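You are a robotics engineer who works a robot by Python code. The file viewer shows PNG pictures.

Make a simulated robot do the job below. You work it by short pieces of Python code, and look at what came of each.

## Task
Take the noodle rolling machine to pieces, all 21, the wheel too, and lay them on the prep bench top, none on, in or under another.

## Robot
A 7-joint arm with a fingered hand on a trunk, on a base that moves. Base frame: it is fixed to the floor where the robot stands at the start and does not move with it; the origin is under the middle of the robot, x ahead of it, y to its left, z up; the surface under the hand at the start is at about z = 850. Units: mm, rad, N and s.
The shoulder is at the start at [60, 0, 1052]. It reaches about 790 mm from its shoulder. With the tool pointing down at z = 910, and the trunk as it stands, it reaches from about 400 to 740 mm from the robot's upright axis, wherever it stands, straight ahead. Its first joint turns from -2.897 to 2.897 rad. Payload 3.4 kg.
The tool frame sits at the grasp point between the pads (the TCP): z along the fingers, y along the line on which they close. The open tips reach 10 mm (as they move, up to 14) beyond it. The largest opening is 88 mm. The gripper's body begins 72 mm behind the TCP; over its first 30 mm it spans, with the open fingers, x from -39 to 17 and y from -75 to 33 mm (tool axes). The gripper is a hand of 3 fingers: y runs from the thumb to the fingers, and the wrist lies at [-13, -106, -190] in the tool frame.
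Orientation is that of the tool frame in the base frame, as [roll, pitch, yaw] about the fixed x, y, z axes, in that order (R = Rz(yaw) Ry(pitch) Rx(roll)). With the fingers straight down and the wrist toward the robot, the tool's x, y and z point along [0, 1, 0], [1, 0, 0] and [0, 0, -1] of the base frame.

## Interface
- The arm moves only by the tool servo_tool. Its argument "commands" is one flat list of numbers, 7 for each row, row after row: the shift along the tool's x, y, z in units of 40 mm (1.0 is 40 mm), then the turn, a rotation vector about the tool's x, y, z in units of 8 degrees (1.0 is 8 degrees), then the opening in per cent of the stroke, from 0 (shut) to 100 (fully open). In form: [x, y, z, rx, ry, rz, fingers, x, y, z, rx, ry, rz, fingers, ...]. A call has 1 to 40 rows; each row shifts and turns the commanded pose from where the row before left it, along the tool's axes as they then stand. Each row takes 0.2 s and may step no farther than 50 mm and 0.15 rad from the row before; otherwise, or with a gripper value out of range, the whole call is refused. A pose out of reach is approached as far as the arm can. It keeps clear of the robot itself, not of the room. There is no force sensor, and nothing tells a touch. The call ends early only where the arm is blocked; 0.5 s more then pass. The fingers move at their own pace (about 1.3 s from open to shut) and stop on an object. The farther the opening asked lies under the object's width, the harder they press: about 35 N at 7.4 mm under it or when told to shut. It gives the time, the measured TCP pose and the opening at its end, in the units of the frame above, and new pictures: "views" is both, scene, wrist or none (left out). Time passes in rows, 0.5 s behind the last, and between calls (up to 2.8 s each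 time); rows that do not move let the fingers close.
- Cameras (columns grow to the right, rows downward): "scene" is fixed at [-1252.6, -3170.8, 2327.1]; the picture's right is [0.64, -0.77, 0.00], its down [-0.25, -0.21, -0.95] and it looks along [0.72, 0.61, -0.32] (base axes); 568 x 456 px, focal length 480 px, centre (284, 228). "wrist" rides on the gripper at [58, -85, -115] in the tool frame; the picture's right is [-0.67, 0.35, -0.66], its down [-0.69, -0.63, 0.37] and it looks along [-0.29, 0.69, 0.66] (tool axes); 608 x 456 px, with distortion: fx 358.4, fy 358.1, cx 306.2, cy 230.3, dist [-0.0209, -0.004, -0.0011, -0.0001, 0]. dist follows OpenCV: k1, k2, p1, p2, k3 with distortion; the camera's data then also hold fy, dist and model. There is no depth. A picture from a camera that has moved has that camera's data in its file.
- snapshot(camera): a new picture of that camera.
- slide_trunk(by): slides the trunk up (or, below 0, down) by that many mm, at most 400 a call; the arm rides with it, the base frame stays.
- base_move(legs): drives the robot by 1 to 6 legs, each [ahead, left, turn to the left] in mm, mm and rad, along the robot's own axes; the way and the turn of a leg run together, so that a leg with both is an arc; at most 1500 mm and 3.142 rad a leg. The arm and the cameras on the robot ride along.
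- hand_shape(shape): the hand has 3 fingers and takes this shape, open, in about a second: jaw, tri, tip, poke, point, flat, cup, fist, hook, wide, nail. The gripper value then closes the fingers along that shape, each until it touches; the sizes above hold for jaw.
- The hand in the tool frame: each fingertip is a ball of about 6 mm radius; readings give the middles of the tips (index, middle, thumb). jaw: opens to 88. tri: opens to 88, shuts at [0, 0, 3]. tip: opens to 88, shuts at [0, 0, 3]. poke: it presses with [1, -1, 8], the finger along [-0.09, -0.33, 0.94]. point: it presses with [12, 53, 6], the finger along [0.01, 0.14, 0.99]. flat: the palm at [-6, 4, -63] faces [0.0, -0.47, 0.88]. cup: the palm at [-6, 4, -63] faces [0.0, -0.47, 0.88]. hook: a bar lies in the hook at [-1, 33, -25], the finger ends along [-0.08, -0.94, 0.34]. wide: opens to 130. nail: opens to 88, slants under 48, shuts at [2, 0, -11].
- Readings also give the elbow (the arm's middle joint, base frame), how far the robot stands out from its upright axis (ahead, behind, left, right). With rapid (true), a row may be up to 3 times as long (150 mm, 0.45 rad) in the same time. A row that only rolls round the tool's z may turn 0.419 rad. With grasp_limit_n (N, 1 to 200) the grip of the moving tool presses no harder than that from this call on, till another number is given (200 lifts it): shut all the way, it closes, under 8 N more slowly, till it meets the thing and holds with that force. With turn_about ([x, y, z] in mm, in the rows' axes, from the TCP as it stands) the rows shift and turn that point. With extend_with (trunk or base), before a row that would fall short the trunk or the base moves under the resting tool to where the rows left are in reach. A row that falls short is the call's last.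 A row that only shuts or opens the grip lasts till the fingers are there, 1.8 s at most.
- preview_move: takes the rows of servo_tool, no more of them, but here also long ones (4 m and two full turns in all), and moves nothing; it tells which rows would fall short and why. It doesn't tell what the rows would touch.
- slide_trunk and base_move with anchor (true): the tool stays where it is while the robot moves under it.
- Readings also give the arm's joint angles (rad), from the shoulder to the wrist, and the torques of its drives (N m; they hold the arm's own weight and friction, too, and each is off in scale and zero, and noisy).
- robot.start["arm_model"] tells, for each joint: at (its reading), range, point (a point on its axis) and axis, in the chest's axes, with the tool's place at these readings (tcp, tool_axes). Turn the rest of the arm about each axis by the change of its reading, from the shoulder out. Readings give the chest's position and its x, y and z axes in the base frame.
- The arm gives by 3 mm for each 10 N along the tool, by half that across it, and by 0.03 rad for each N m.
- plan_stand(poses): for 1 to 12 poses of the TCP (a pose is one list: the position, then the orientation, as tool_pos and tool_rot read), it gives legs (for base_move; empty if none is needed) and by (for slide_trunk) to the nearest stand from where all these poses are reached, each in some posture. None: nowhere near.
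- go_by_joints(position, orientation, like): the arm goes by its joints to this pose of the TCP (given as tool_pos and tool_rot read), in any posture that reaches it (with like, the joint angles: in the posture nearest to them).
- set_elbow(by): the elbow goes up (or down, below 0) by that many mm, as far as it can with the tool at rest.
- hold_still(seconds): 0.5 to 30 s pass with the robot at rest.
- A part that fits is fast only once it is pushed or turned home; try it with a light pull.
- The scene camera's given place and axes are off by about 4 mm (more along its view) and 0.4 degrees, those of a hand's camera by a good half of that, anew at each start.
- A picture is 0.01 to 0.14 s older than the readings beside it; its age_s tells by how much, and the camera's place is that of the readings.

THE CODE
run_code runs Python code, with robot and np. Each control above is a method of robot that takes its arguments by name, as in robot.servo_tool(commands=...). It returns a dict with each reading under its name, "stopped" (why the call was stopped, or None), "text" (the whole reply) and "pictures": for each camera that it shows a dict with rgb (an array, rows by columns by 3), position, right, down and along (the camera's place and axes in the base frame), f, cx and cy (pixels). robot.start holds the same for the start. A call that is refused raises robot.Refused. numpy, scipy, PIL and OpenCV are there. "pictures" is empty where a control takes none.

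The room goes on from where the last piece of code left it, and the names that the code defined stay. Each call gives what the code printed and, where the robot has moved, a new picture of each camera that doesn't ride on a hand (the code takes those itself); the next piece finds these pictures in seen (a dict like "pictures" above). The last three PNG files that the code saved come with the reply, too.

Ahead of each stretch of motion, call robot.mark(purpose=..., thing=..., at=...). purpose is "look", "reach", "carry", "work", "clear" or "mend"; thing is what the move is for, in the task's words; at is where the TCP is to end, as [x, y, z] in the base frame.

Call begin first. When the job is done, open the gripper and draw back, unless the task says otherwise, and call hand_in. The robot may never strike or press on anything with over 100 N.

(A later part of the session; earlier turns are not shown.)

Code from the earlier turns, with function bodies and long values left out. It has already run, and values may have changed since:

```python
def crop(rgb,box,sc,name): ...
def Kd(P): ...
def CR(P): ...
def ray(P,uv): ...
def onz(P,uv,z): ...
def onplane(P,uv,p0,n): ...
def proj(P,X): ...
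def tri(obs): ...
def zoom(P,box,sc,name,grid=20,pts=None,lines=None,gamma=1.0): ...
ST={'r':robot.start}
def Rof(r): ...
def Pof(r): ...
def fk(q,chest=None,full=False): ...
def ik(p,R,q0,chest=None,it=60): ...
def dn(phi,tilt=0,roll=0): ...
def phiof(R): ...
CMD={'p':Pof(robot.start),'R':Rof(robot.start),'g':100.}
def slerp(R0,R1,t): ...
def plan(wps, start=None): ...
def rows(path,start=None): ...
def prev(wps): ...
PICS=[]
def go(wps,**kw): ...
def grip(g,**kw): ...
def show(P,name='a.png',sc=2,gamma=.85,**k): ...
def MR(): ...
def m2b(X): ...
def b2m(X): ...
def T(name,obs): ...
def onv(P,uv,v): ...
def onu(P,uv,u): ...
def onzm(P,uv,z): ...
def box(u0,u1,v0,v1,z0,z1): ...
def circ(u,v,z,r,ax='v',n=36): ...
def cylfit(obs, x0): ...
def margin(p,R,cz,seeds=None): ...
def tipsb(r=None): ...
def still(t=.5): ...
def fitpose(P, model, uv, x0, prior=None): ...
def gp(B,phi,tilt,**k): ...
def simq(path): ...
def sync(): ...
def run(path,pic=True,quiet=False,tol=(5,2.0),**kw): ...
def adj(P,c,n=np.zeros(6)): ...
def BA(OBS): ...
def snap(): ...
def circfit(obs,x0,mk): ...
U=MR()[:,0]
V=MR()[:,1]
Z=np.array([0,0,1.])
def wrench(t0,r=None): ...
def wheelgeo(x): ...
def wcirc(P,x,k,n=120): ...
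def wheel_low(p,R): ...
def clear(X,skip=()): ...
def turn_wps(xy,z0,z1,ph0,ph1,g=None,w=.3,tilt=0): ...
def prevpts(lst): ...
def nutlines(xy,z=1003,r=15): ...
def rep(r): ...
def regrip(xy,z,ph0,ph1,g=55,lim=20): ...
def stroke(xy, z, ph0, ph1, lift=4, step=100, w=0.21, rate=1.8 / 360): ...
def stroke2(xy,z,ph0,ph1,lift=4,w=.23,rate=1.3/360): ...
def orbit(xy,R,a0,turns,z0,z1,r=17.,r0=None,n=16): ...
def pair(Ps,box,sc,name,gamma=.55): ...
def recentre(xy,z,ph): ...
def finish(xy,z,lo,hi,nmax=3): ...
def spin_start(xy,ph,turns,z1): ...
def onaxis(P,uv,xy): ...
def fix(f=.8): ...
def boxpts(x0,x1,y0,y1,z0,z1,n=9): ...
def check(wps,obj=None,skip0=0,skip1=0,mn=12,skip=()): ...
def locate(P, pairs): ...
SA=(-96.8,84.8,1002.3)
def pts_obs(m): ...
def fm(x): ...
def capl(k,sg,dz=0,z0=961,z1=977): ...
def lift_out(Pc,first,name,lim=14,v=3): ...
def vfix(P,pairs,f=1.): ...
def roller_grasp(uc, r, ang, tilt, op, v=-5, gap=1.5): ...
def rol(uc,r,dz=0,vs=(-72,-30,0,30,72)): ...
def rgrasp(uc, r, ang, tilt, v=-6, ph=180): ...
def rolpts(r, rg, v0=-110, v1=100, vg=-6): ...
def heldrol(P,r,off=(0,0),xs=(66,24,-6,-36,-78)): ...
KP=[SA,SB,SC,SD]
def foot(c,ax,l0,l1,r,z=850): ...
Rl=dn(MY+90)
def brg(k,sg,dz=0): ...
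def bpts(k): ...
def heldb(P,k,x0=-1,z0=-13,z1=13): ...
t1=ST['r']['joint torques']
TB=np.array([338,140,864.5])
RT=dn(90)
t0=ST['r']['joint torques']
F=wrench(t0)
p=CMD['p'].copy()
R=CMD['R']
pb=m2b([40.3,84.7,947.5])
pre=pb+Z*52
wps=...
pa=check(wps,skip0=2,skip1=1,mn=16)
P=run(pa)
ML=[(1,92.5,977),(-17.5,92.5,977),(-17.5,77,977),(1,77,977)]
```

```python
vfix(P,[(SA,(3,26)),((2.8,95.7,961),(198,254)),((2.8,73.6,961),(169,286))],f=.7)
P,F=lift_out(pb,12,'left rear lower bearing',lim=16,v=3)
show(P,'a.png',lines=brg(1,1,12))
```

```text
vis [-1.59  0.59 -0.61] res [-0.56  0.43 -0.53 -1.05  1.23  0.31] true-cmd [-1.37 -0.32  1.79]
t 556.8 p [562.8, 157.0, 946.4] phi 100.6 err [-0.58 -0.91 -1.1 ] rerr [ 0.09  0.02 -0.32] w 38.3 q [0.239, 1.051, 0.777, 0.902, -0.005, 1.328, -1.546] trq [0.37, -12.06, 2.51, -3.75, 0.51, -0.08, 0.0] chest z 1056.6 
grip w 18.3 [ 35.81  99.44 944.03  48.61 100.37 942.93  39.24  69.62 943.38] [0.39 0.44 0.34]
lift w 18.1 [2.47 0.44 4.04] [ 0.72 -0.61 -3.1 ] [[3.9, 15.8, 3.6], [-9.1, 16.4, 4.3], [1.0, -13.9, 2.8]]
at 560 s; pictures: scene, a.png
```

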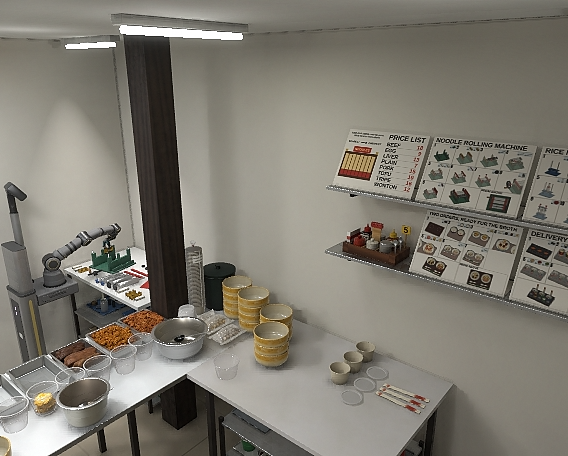

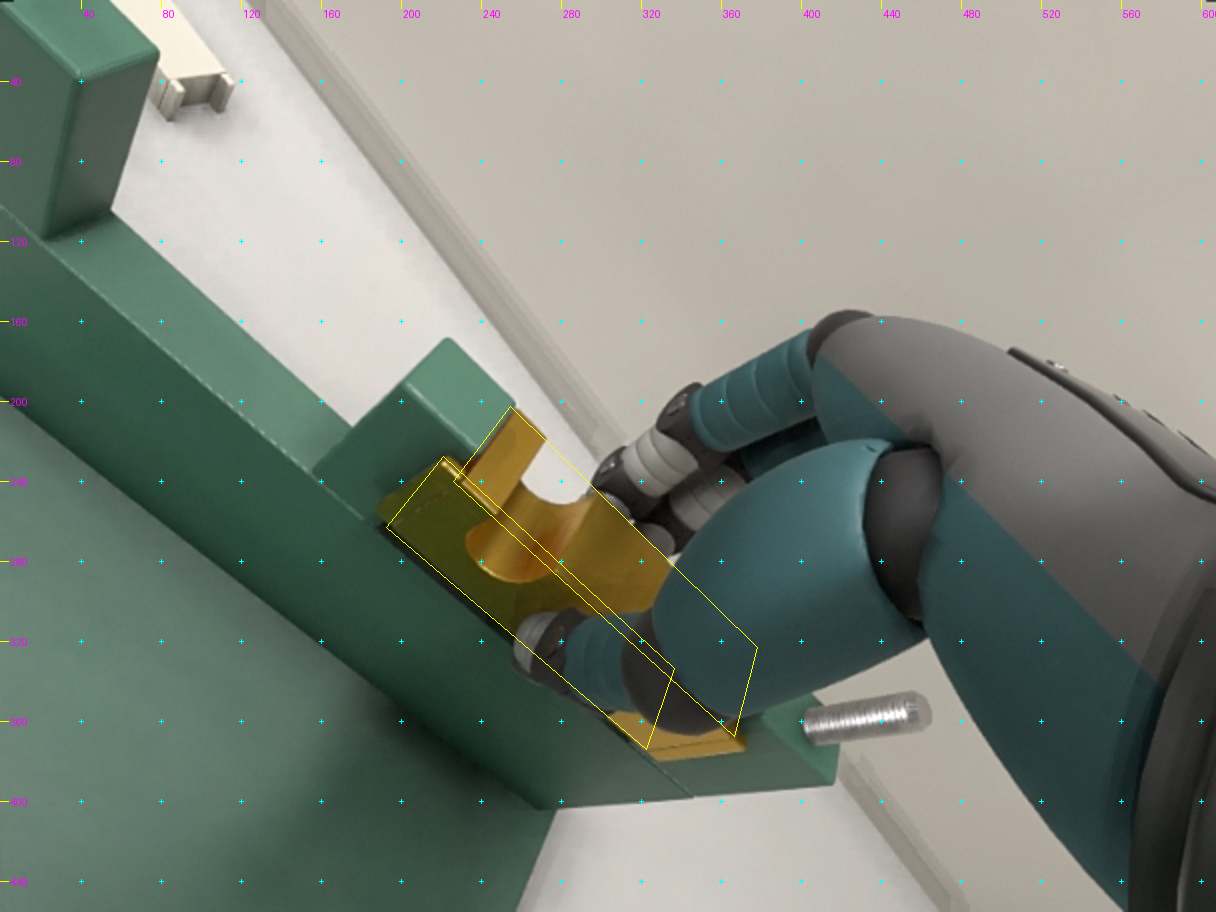

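```python
t1=ST['r']['joint torques']
P=go([dict(p=pb+Z*55-U*.5,v=7)],tol=(7,3));F=wrench(t1)@MR();print(F,ST['r']['width'],ST['r']['fingertips'])
show(P,'b.png',lines=heldb(P,1,z0=-15,z1=11))
assert abs(F[2])<6 and ST['r']['width']>14
TB=np.array([347,-431,862.5]);RT=dn(-90)
wps=[dict(p=pb+Z*88-V*14-U*4,v=18,b=16),
     dict(p=m2b([-10,-30,1050]),R=dn(62),v=36,w=.13,b=40),
     dict(p=[425,-230,1035],R=dn(-22),v=38,w=.13,b=50),
     dict(p=TB+Z*85,R=dn(-88),v=38,w=.13,b=35),
     dict(p=TB+Z*8,R=RT,v=20)]
pa=check(wps,bpts(1),skip0=2,mn=10)
robot.mark(purpose='carry',thing='left rear lower bearing',at=list(TB))
P=run(pa,tol=(7,2));print(ST['r']['fingertips'])
show(P,'a.png',lines=heldb(P,1,z0=-15,z1=11))
```

```text
t 561.9 p [563.5, 156.7, 1001.7] phi 100.6 err [ 0.61 -1.12 -0.8 ] rerr [ 0.09  0.02 -0.32] w 18.0 q [0.202, 1.005, 0.785, 0.778, 0.005, 1.461, -1.489] trq [-0.45, -13.36, 2.73, -5.12, 0.87, 0.05, 0.09] chest z 1056.6 
[-2.72 -0.17 -1.17] 18.0 [[3.9, 15.8, 3.6], [-9.1, 16.4, 4.3], [1.0, -13.9, 2.8]]
rows 31 hand (47, 'C') obj (27, 'C')
t 568.6 p [346.3, -431.0, 869.9] phi -89.9 err [-0.7  0.  -0.6] rerr [-0.09  0.23  0.11] w 18.2 q [0.84, 0.613, -0.038, 1.723, -0.949, 0.476, 1.494] trq [-0.46, -11.01, -1.24, -5.37, -0.42, -0.28, 0.08] chest z 1056.9 
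[[3.9, 15.8, 3.6], [-8.9, 16.0, 2.6], [0.0, -14.1, 3.1]]
at 569 s; pictures: scene, b.png, a.png
```

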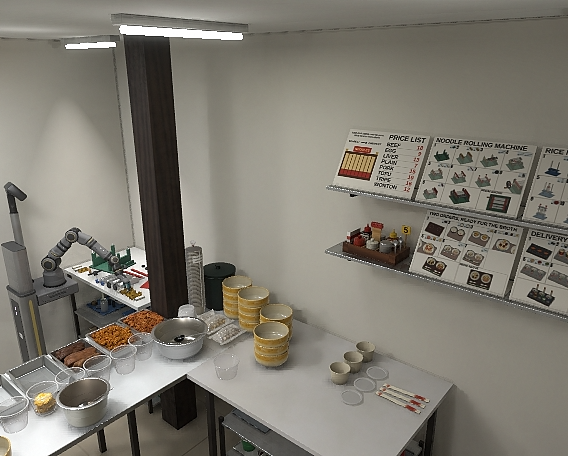

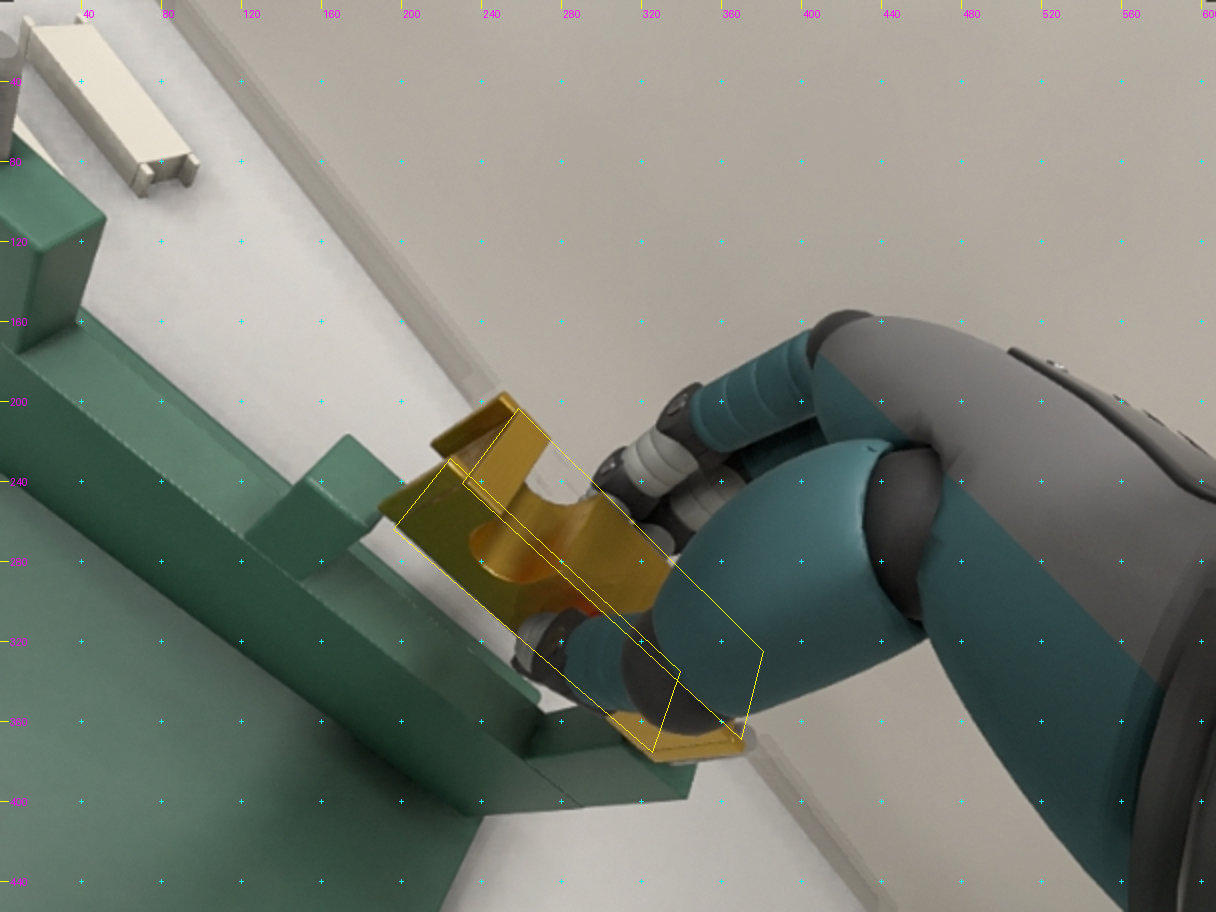

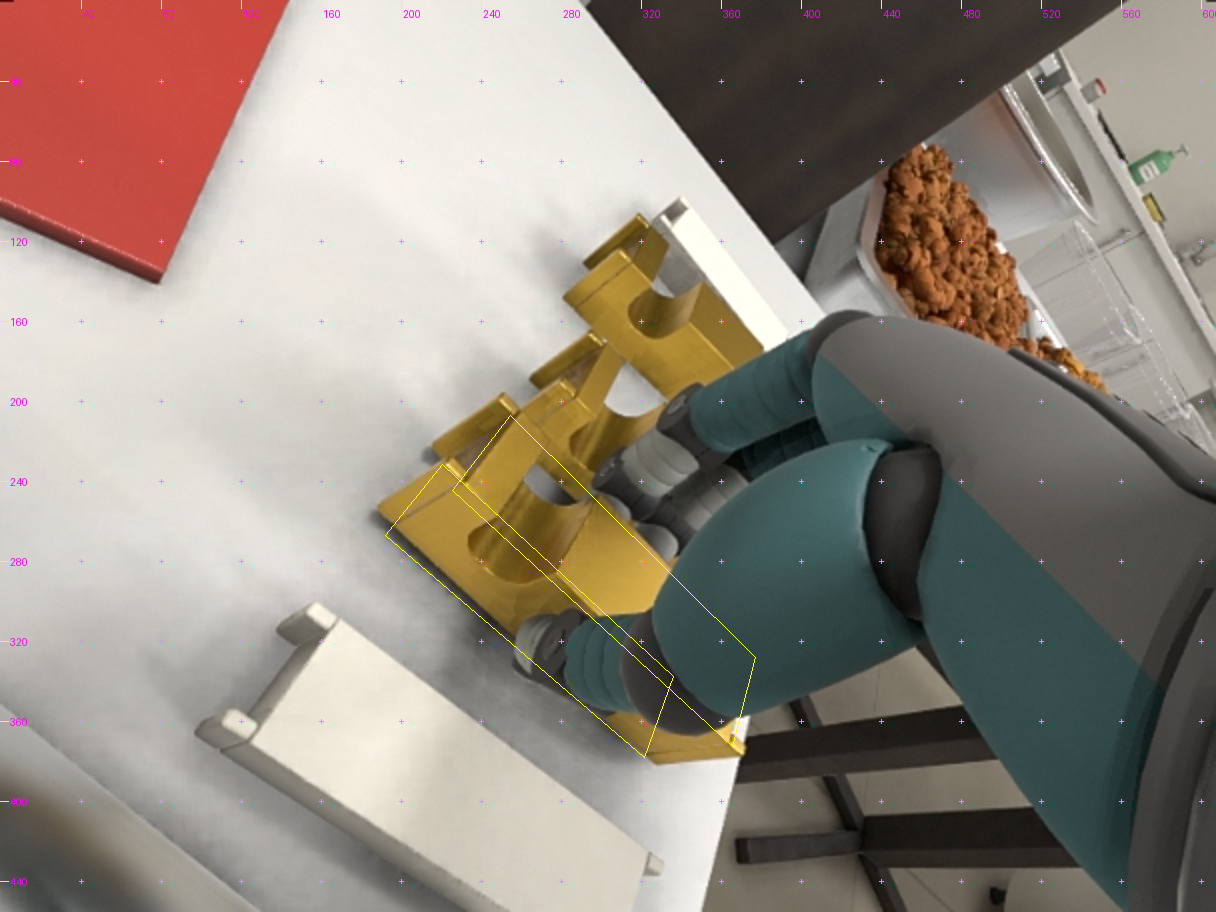

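```python
print(onz(P,(138,314),850),onz(P,(264,190),850))
t0=ST['r']['joint torques']
P=go([dict(p=TB+np.array([0,-1,0]),v=2.5)],tol=(7,2));F=wrench(t0);print(F)
robot.mark(purpose='clear',thing='left rear lower bearing',at=list(TB+Z*40))
p=CMD['p'].copy();R=CMD['R']
P=run([(p,R,21),(p,R,29),(p,R,36)],tol=(7,2));print(wrench(t0))
show(P,'b.png',lines=heldb(P,1,z0=-15,z1=11))
```

```text
[ 386.91 -396.58  850.  ] [ 378.45 -488.45  850.  ]
t 569.7 p [345.5, -431.4, 864.1] phi -90.0 err [-1.5  0.6  1.6] rerr [-0.21  0.17  0.  ] w 17.3 q [0.827, 0.625, -0.054, 1.724, -0.965, 0.463, 1.517] trq [0.17, -8.36, -1.73, -3.51, -0.21, -0.04, 0.03] chest z 1057.0 
[-0.92 -0.66 -5.27]
t 571.2 p [345.4, -432.0, 861.4] phi -89.9 err [-1.6  0.  -1.1] rerr [-0.03  0.29  0.06] w 32.1 q [0.827, 0.632, -0.056, 1.721, -0.965, 0.459, 1.518] trq [0.27, -10.01, -1.2, -4.58, -0.2, -0.05, -0.01] chest z 1056.9 
[-1.    0.52 -1.61]
at 571 s; pictures: scene, b.png
```

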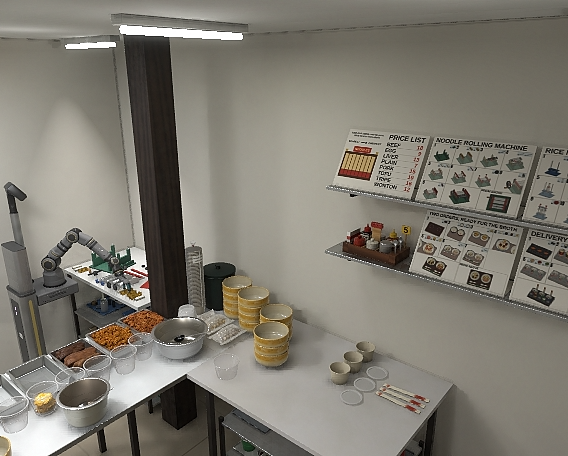

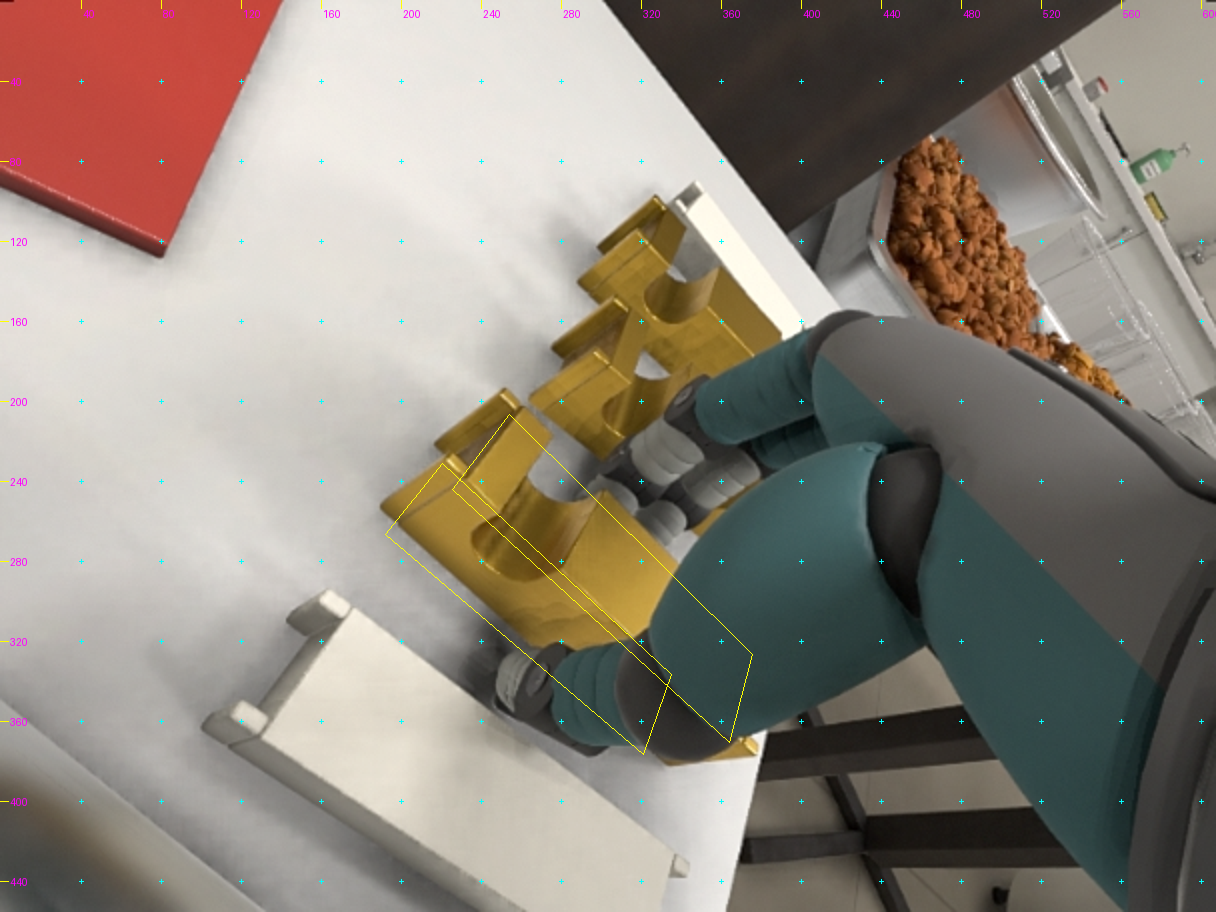

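```python
import cv2
PTS=np.array([[446,-433],[627,-347],[677,-447],[497,-536],[355,-3],[310,-3],[655,-250],[668,-196],[680,-142],[640,-303],[592,-113],[592,-333],[534,-110],[558,-329],
 [340,238],[338,191],[338,140],[310,-576],[380,-576],[305,-385],[305,-432],[310,-480],[305,-529],[295,-137],[500,-137],[295,-196],[500,-196],[298,-267],[505,-267],[315,-327],[550,-355],[449,-86],[397,175],[684,-39],[633,222]],float)
PTS=np.c_[PTS,np.full(len(PTS),860.)]
hp=np.array([[205,400],[225,360],[320,320],[330,270],[300,235],[330,190],[415,150],[520,172],[608,235],[608,456],[560,456],[465,335],[380,400],[290,430]],np.float32)
P0=PICS[-1];Rc=P0['tR'].T@CR(P0);pc=P0['tR'].T@(np.array(P0['position'])-P0['tp'])
def vis(p,R):
    X=(PTS-(p+R@pc))@(R@Rc);uv=X[:,:2]/X[:,2:]*358+[306,230]
    return np.array([X[i,2]>0 and 8<u<600 and 8<v<448 and cv2.pointPolygonTest(hp,(float(u),float(v)),False)<0 for i,(u,v) in enumerate(uv)])
res=[]
for x in (300,350,400,450):
  for y in (-400,-300,-200,-100):
    for z in (1120,1200,1280):
      for ph in (-110,-90,-70,-50,-30,-10,10):
        for t in (0,15,30,45,60):
            p=np.array([x,y,z],float);R=dn(ph,t);w=p+R@np.array([-13,-106,-190.])
            if np.linalg.norm(w-[60,0,1056])>555 or np.hypot(w[0]-60,w[1])<200: continue
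            res.append((vis(p,R).sum(),-np.linalg.norm(p-CMD['p'])-2*abs(ph+90)-2*t,x,y,z,ph,t))
res.sort(reverse=True);print(len(PTS));[print(np.round(r)) for r in res[:14]]
for n in range(26,32): print([np.round(r) for r in res if r[0]==n][:1])
```

```text
35
[  18. -444.  300. -400. 1120.  -30.   30.]
[  16. -414.  300. -400. 1120.  -30.   15.]
[  15. -449.  350. -400. 1120.  -10.   15.]
[  15. -459.  350. -300. 1120.  -50.   45.]
[  14. -454.  300. -400. 1120.  -10.   15.]
[  13. -404.  300. -400. 1120.  -50.   30.]
[  13. -453.  300. -300. 1120.  -70.   60.]
[  12. -384.  300. -400. 1120.  -30.    0.]
[  12. -463.  300. -100. 1120. -110.    0.]
[  12. -473.  300. -300. 1120.  -30.   30.]
[  12. -480.  300. -200. 1120.  -70.   45.]
[  12. -505.  300. -300. 1200.  -50.   30.]
[  12. -509.  350. -300. 1120.  -10.   30.]
[  12. -510.  300. -200. 1120.  -70.   60.]
[]
[]
[]
[]
[]
[]
at 571 s; pictures: none, as the robot has not moved
```

```python
pe=np.array([305,-400,1120.]);Re=dn(-35,28)
wps=[dict(p=CMD['p']+Z*48,v=20,b=14,g=37),
     dict(p=CMD['p']+np.array([-5,4,105]),R=dn(-84,3),v=32,b=30,g=60),
     dict(p=pe,R=Re,g=100,v=34)]
pa=check(wps,skip0=2,mn=16)
robot.mark(purpose='clear',thing='noodle rolling machine pieces',at=list(pe))
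P=run(pa);show(P,'a.png',grid=0)
S=robot.snapshot(camera='scene')['pictures']['scene'];zoom(S,(55,225,165,320),11,'b.png',grid=0)
```

```text
rows 12 hand (280, 'wheel') obj (999, '')
t 574.3 p [302.7, -398.1, 1119.5] phi -35.1 err [-2.3  1.9 -0.5] rerr [ 0.18  0.15 -0.17] w 80.8 q [1.316, 0.597, 0.518, 0.869, -0.239, 1.583, -0.304] trq [-0.45, -9.37, 0.57, -5.2, 0.05, -0.06, 0.02] chest z 1057.0
at 575 s; pictures: scene, a.png, b.png
```

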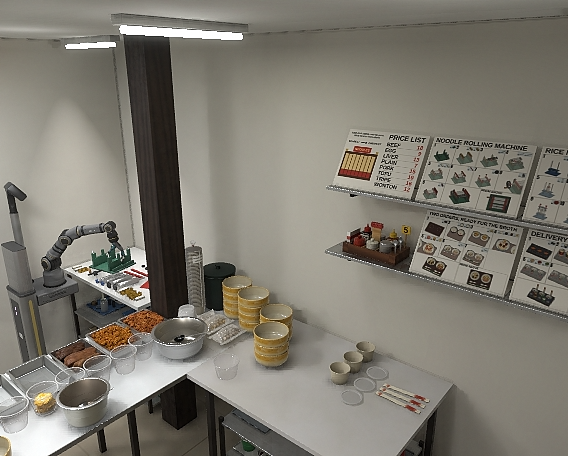

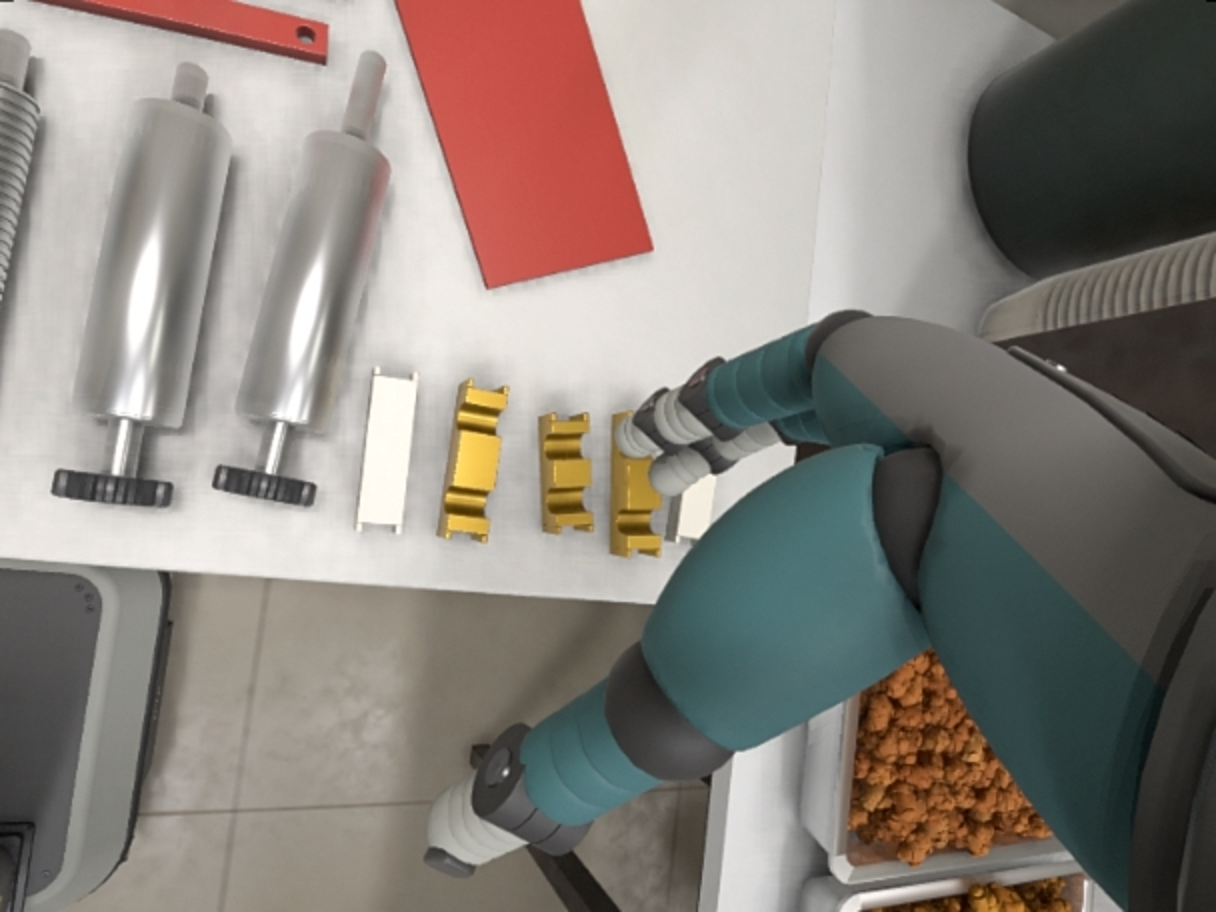

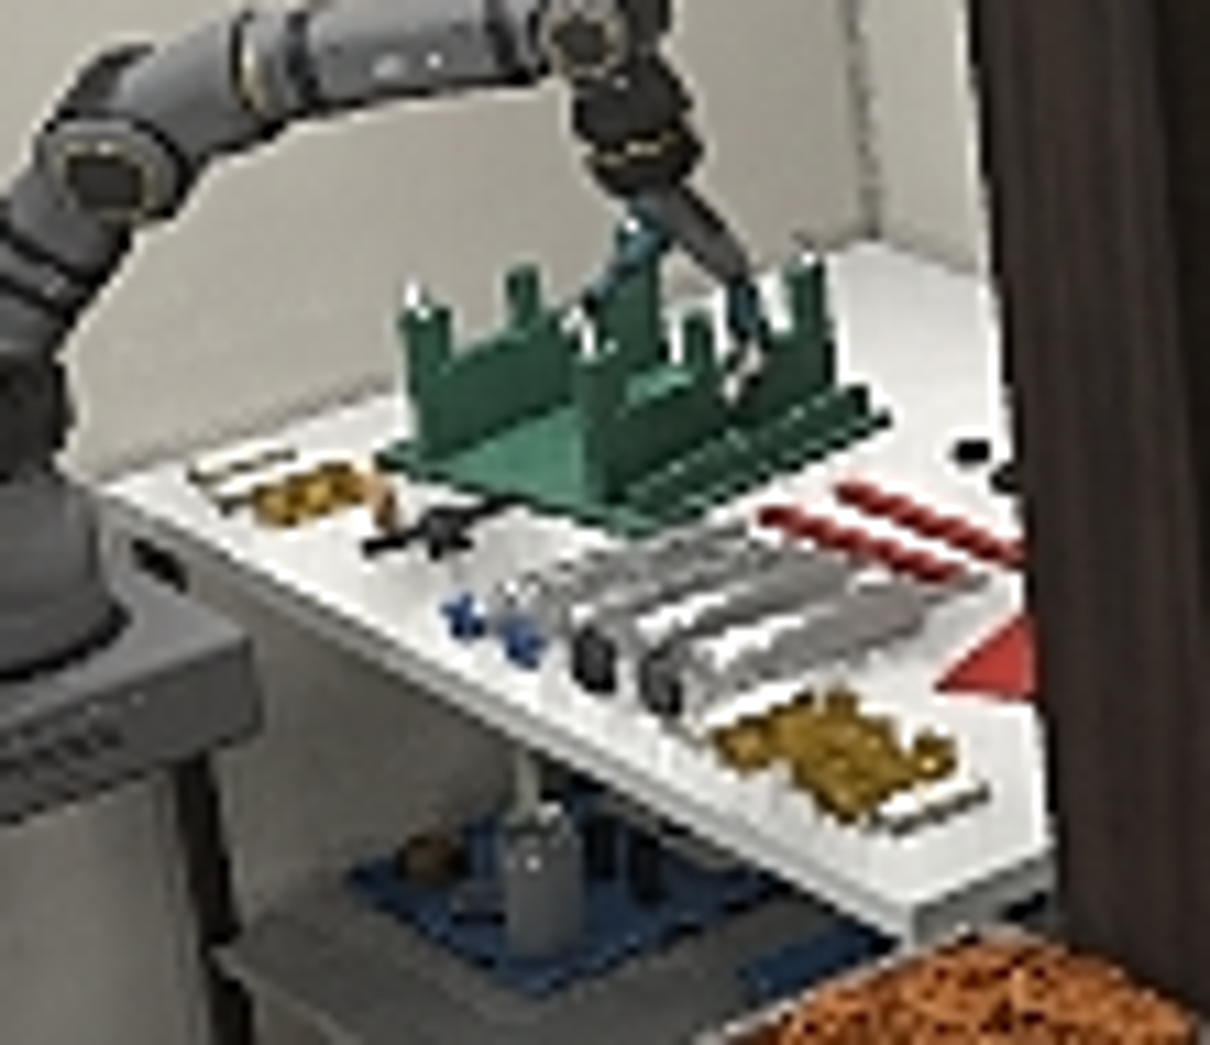

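```python
acc=np.mean([robot.snapshot(camera='scene')['pictures']['scene']['rgb'].astype(float) for _ in range(4)],axis=0)
S2=dict(S);S2['rgb']=acc.astype(np.uint8)
zoom(S2,(412,130,545,222),9,'a.png',grid=0)
P=snap();print(ST['r']['width'],ST['r']['time_s'])
zoom(P,(260,170,400,300),7,'b.png',grid=0)
for uv,z in [((305,277),850),((331,277),876),((333,270),850)]: print(onz(P,uv,z))
```

```text
80.8 574.3
[ 297.36 -532.24  850.  ]
[ 301.67 -554.93  876.  ]
[ 309.76 -571.11  850.  ]
at 578 s; pictures: a.png, b.png
```

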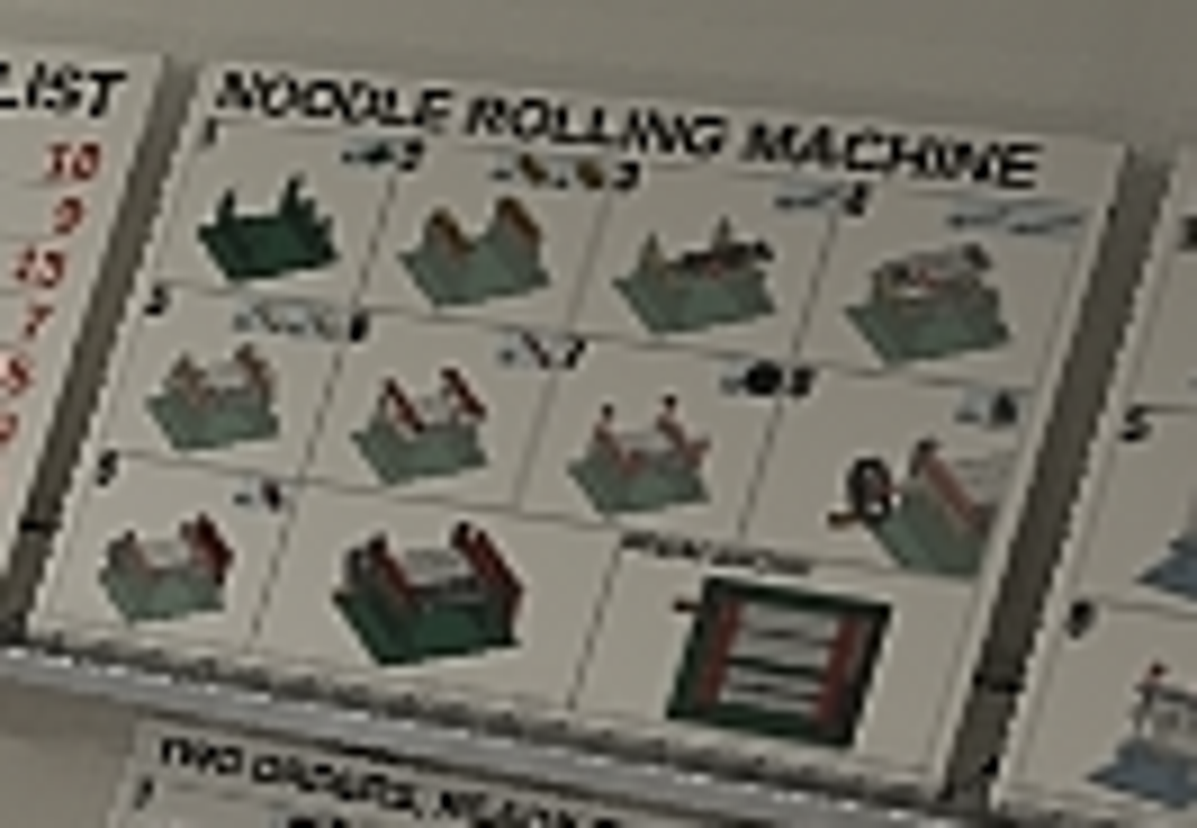

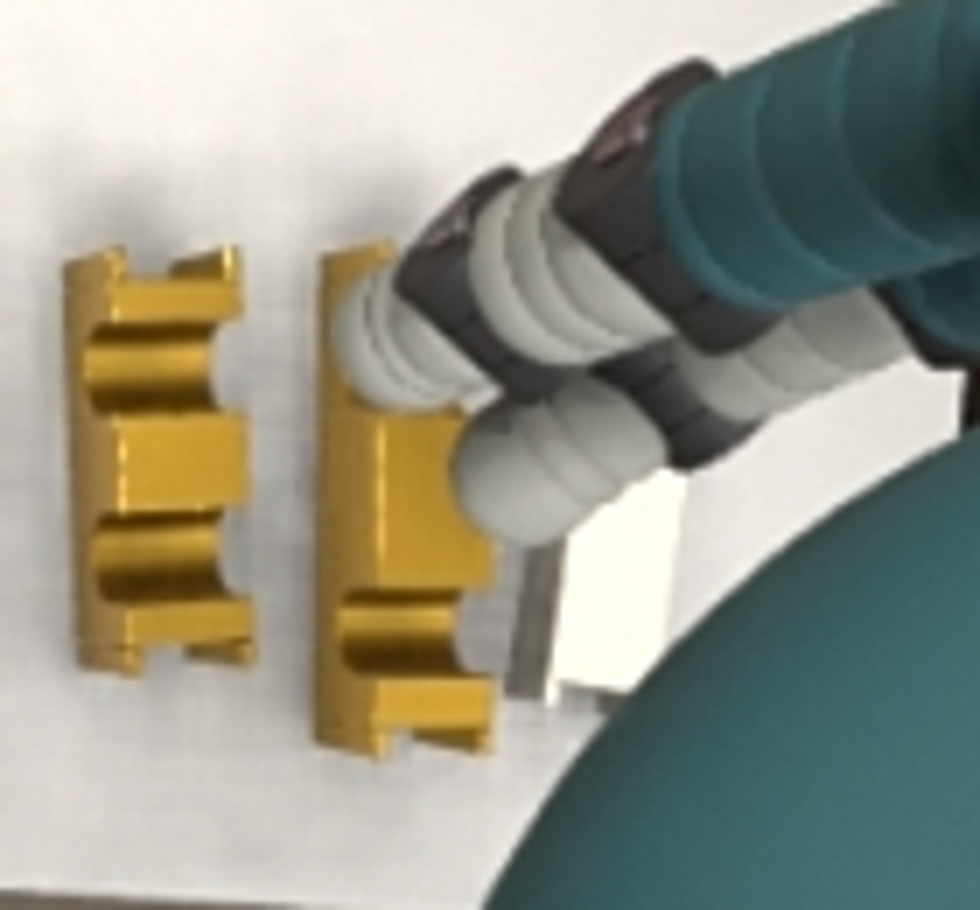

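```python
print('far bearing left-bottom edge',onz(P,(305,276),850),onz(P,(306,208),850))
print('mid bearing left-bottom edge',onz(P,(271.5,264.5),850),onz(P,(269,208),850), 'right top',onz(P,(296.5,264),875),onz(P,(294,206),875))
def pk(p): return [q for q in PICS if np.linalg.norm(q['tp']-np.array(p))<.3][-1]
Pa=pk([343.7,-481.7,869.8]);Pb=pk([343.0,-479.4,863.5]);Pc_=pk([346.3,-431.0,869.9])
print('before',onz(Pa,(231,198),850),onz(Pa,(281,243),850));print('after',onz(Pb,(245.5,183),850),onz(Pb,(298,229),850),onz(Pb,(346,270),850))
zoom(Pa,(220,120,420,300),5,'a.png',grid=20);zoom(Pb,(220,110,420,290),5,'b.png',grid=20)
```

```text
far bearing left-bottom edge [ 298.61 -532.08  850.  ] [ 384.01 -522.67  850.  ]
mid bearing left-bottom edge [ 308.6  -486.02  850.  ] [ 376.   -474.11  850.  ] right top [ 312.88 -507.88  875.  ] [ 379.92 -496.14  875.  ]
before [ 386.69 -519.03  850.  ] [ 351.6  -520.67  850.  ]
after [ 384.73 -524.57  850.  ] [ 347.81 -527.9   850.  ] [ 309.33 -532.    850.  ]
at 578 s; pictures: a.png, b.png
```

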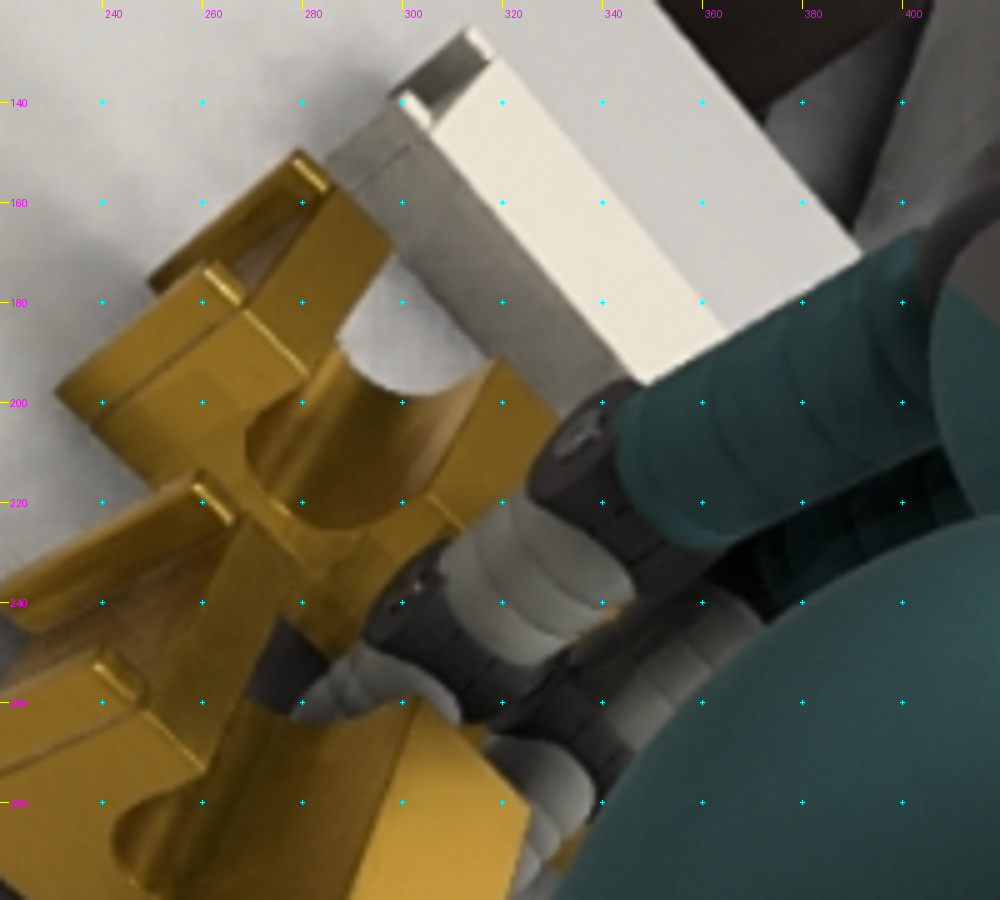

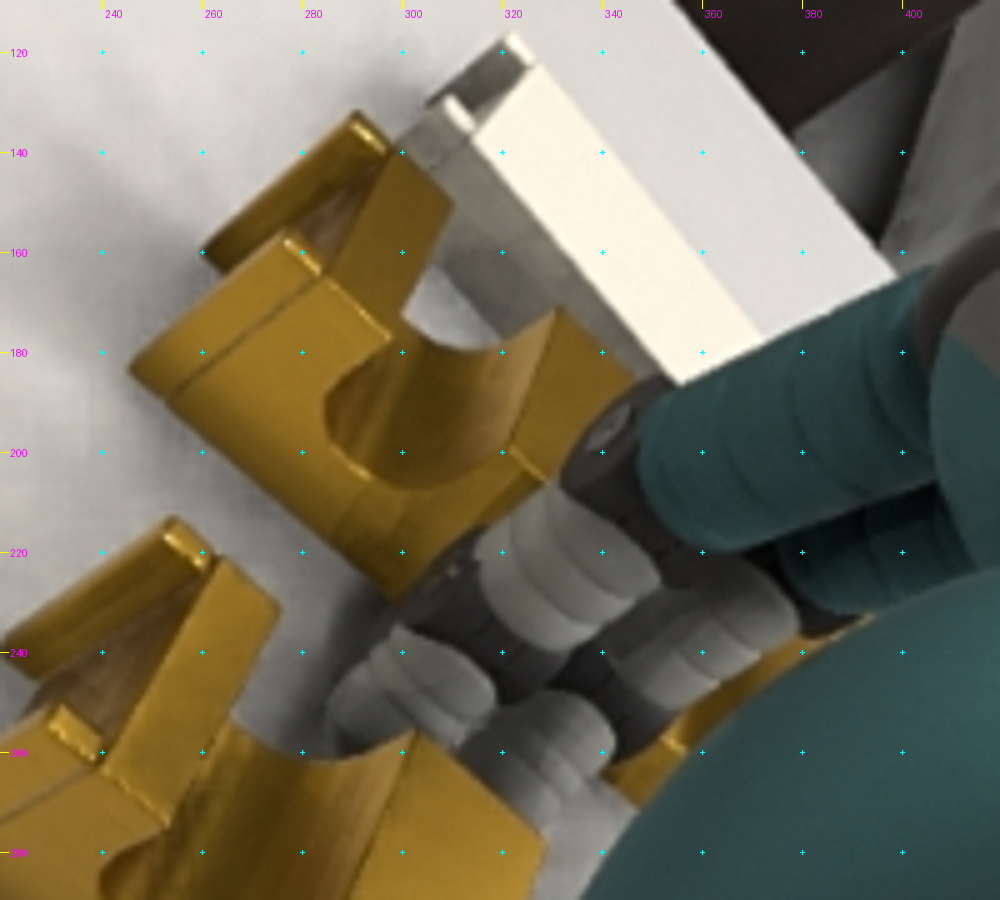

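Request:
hand_in()

```text
Handed in.
```

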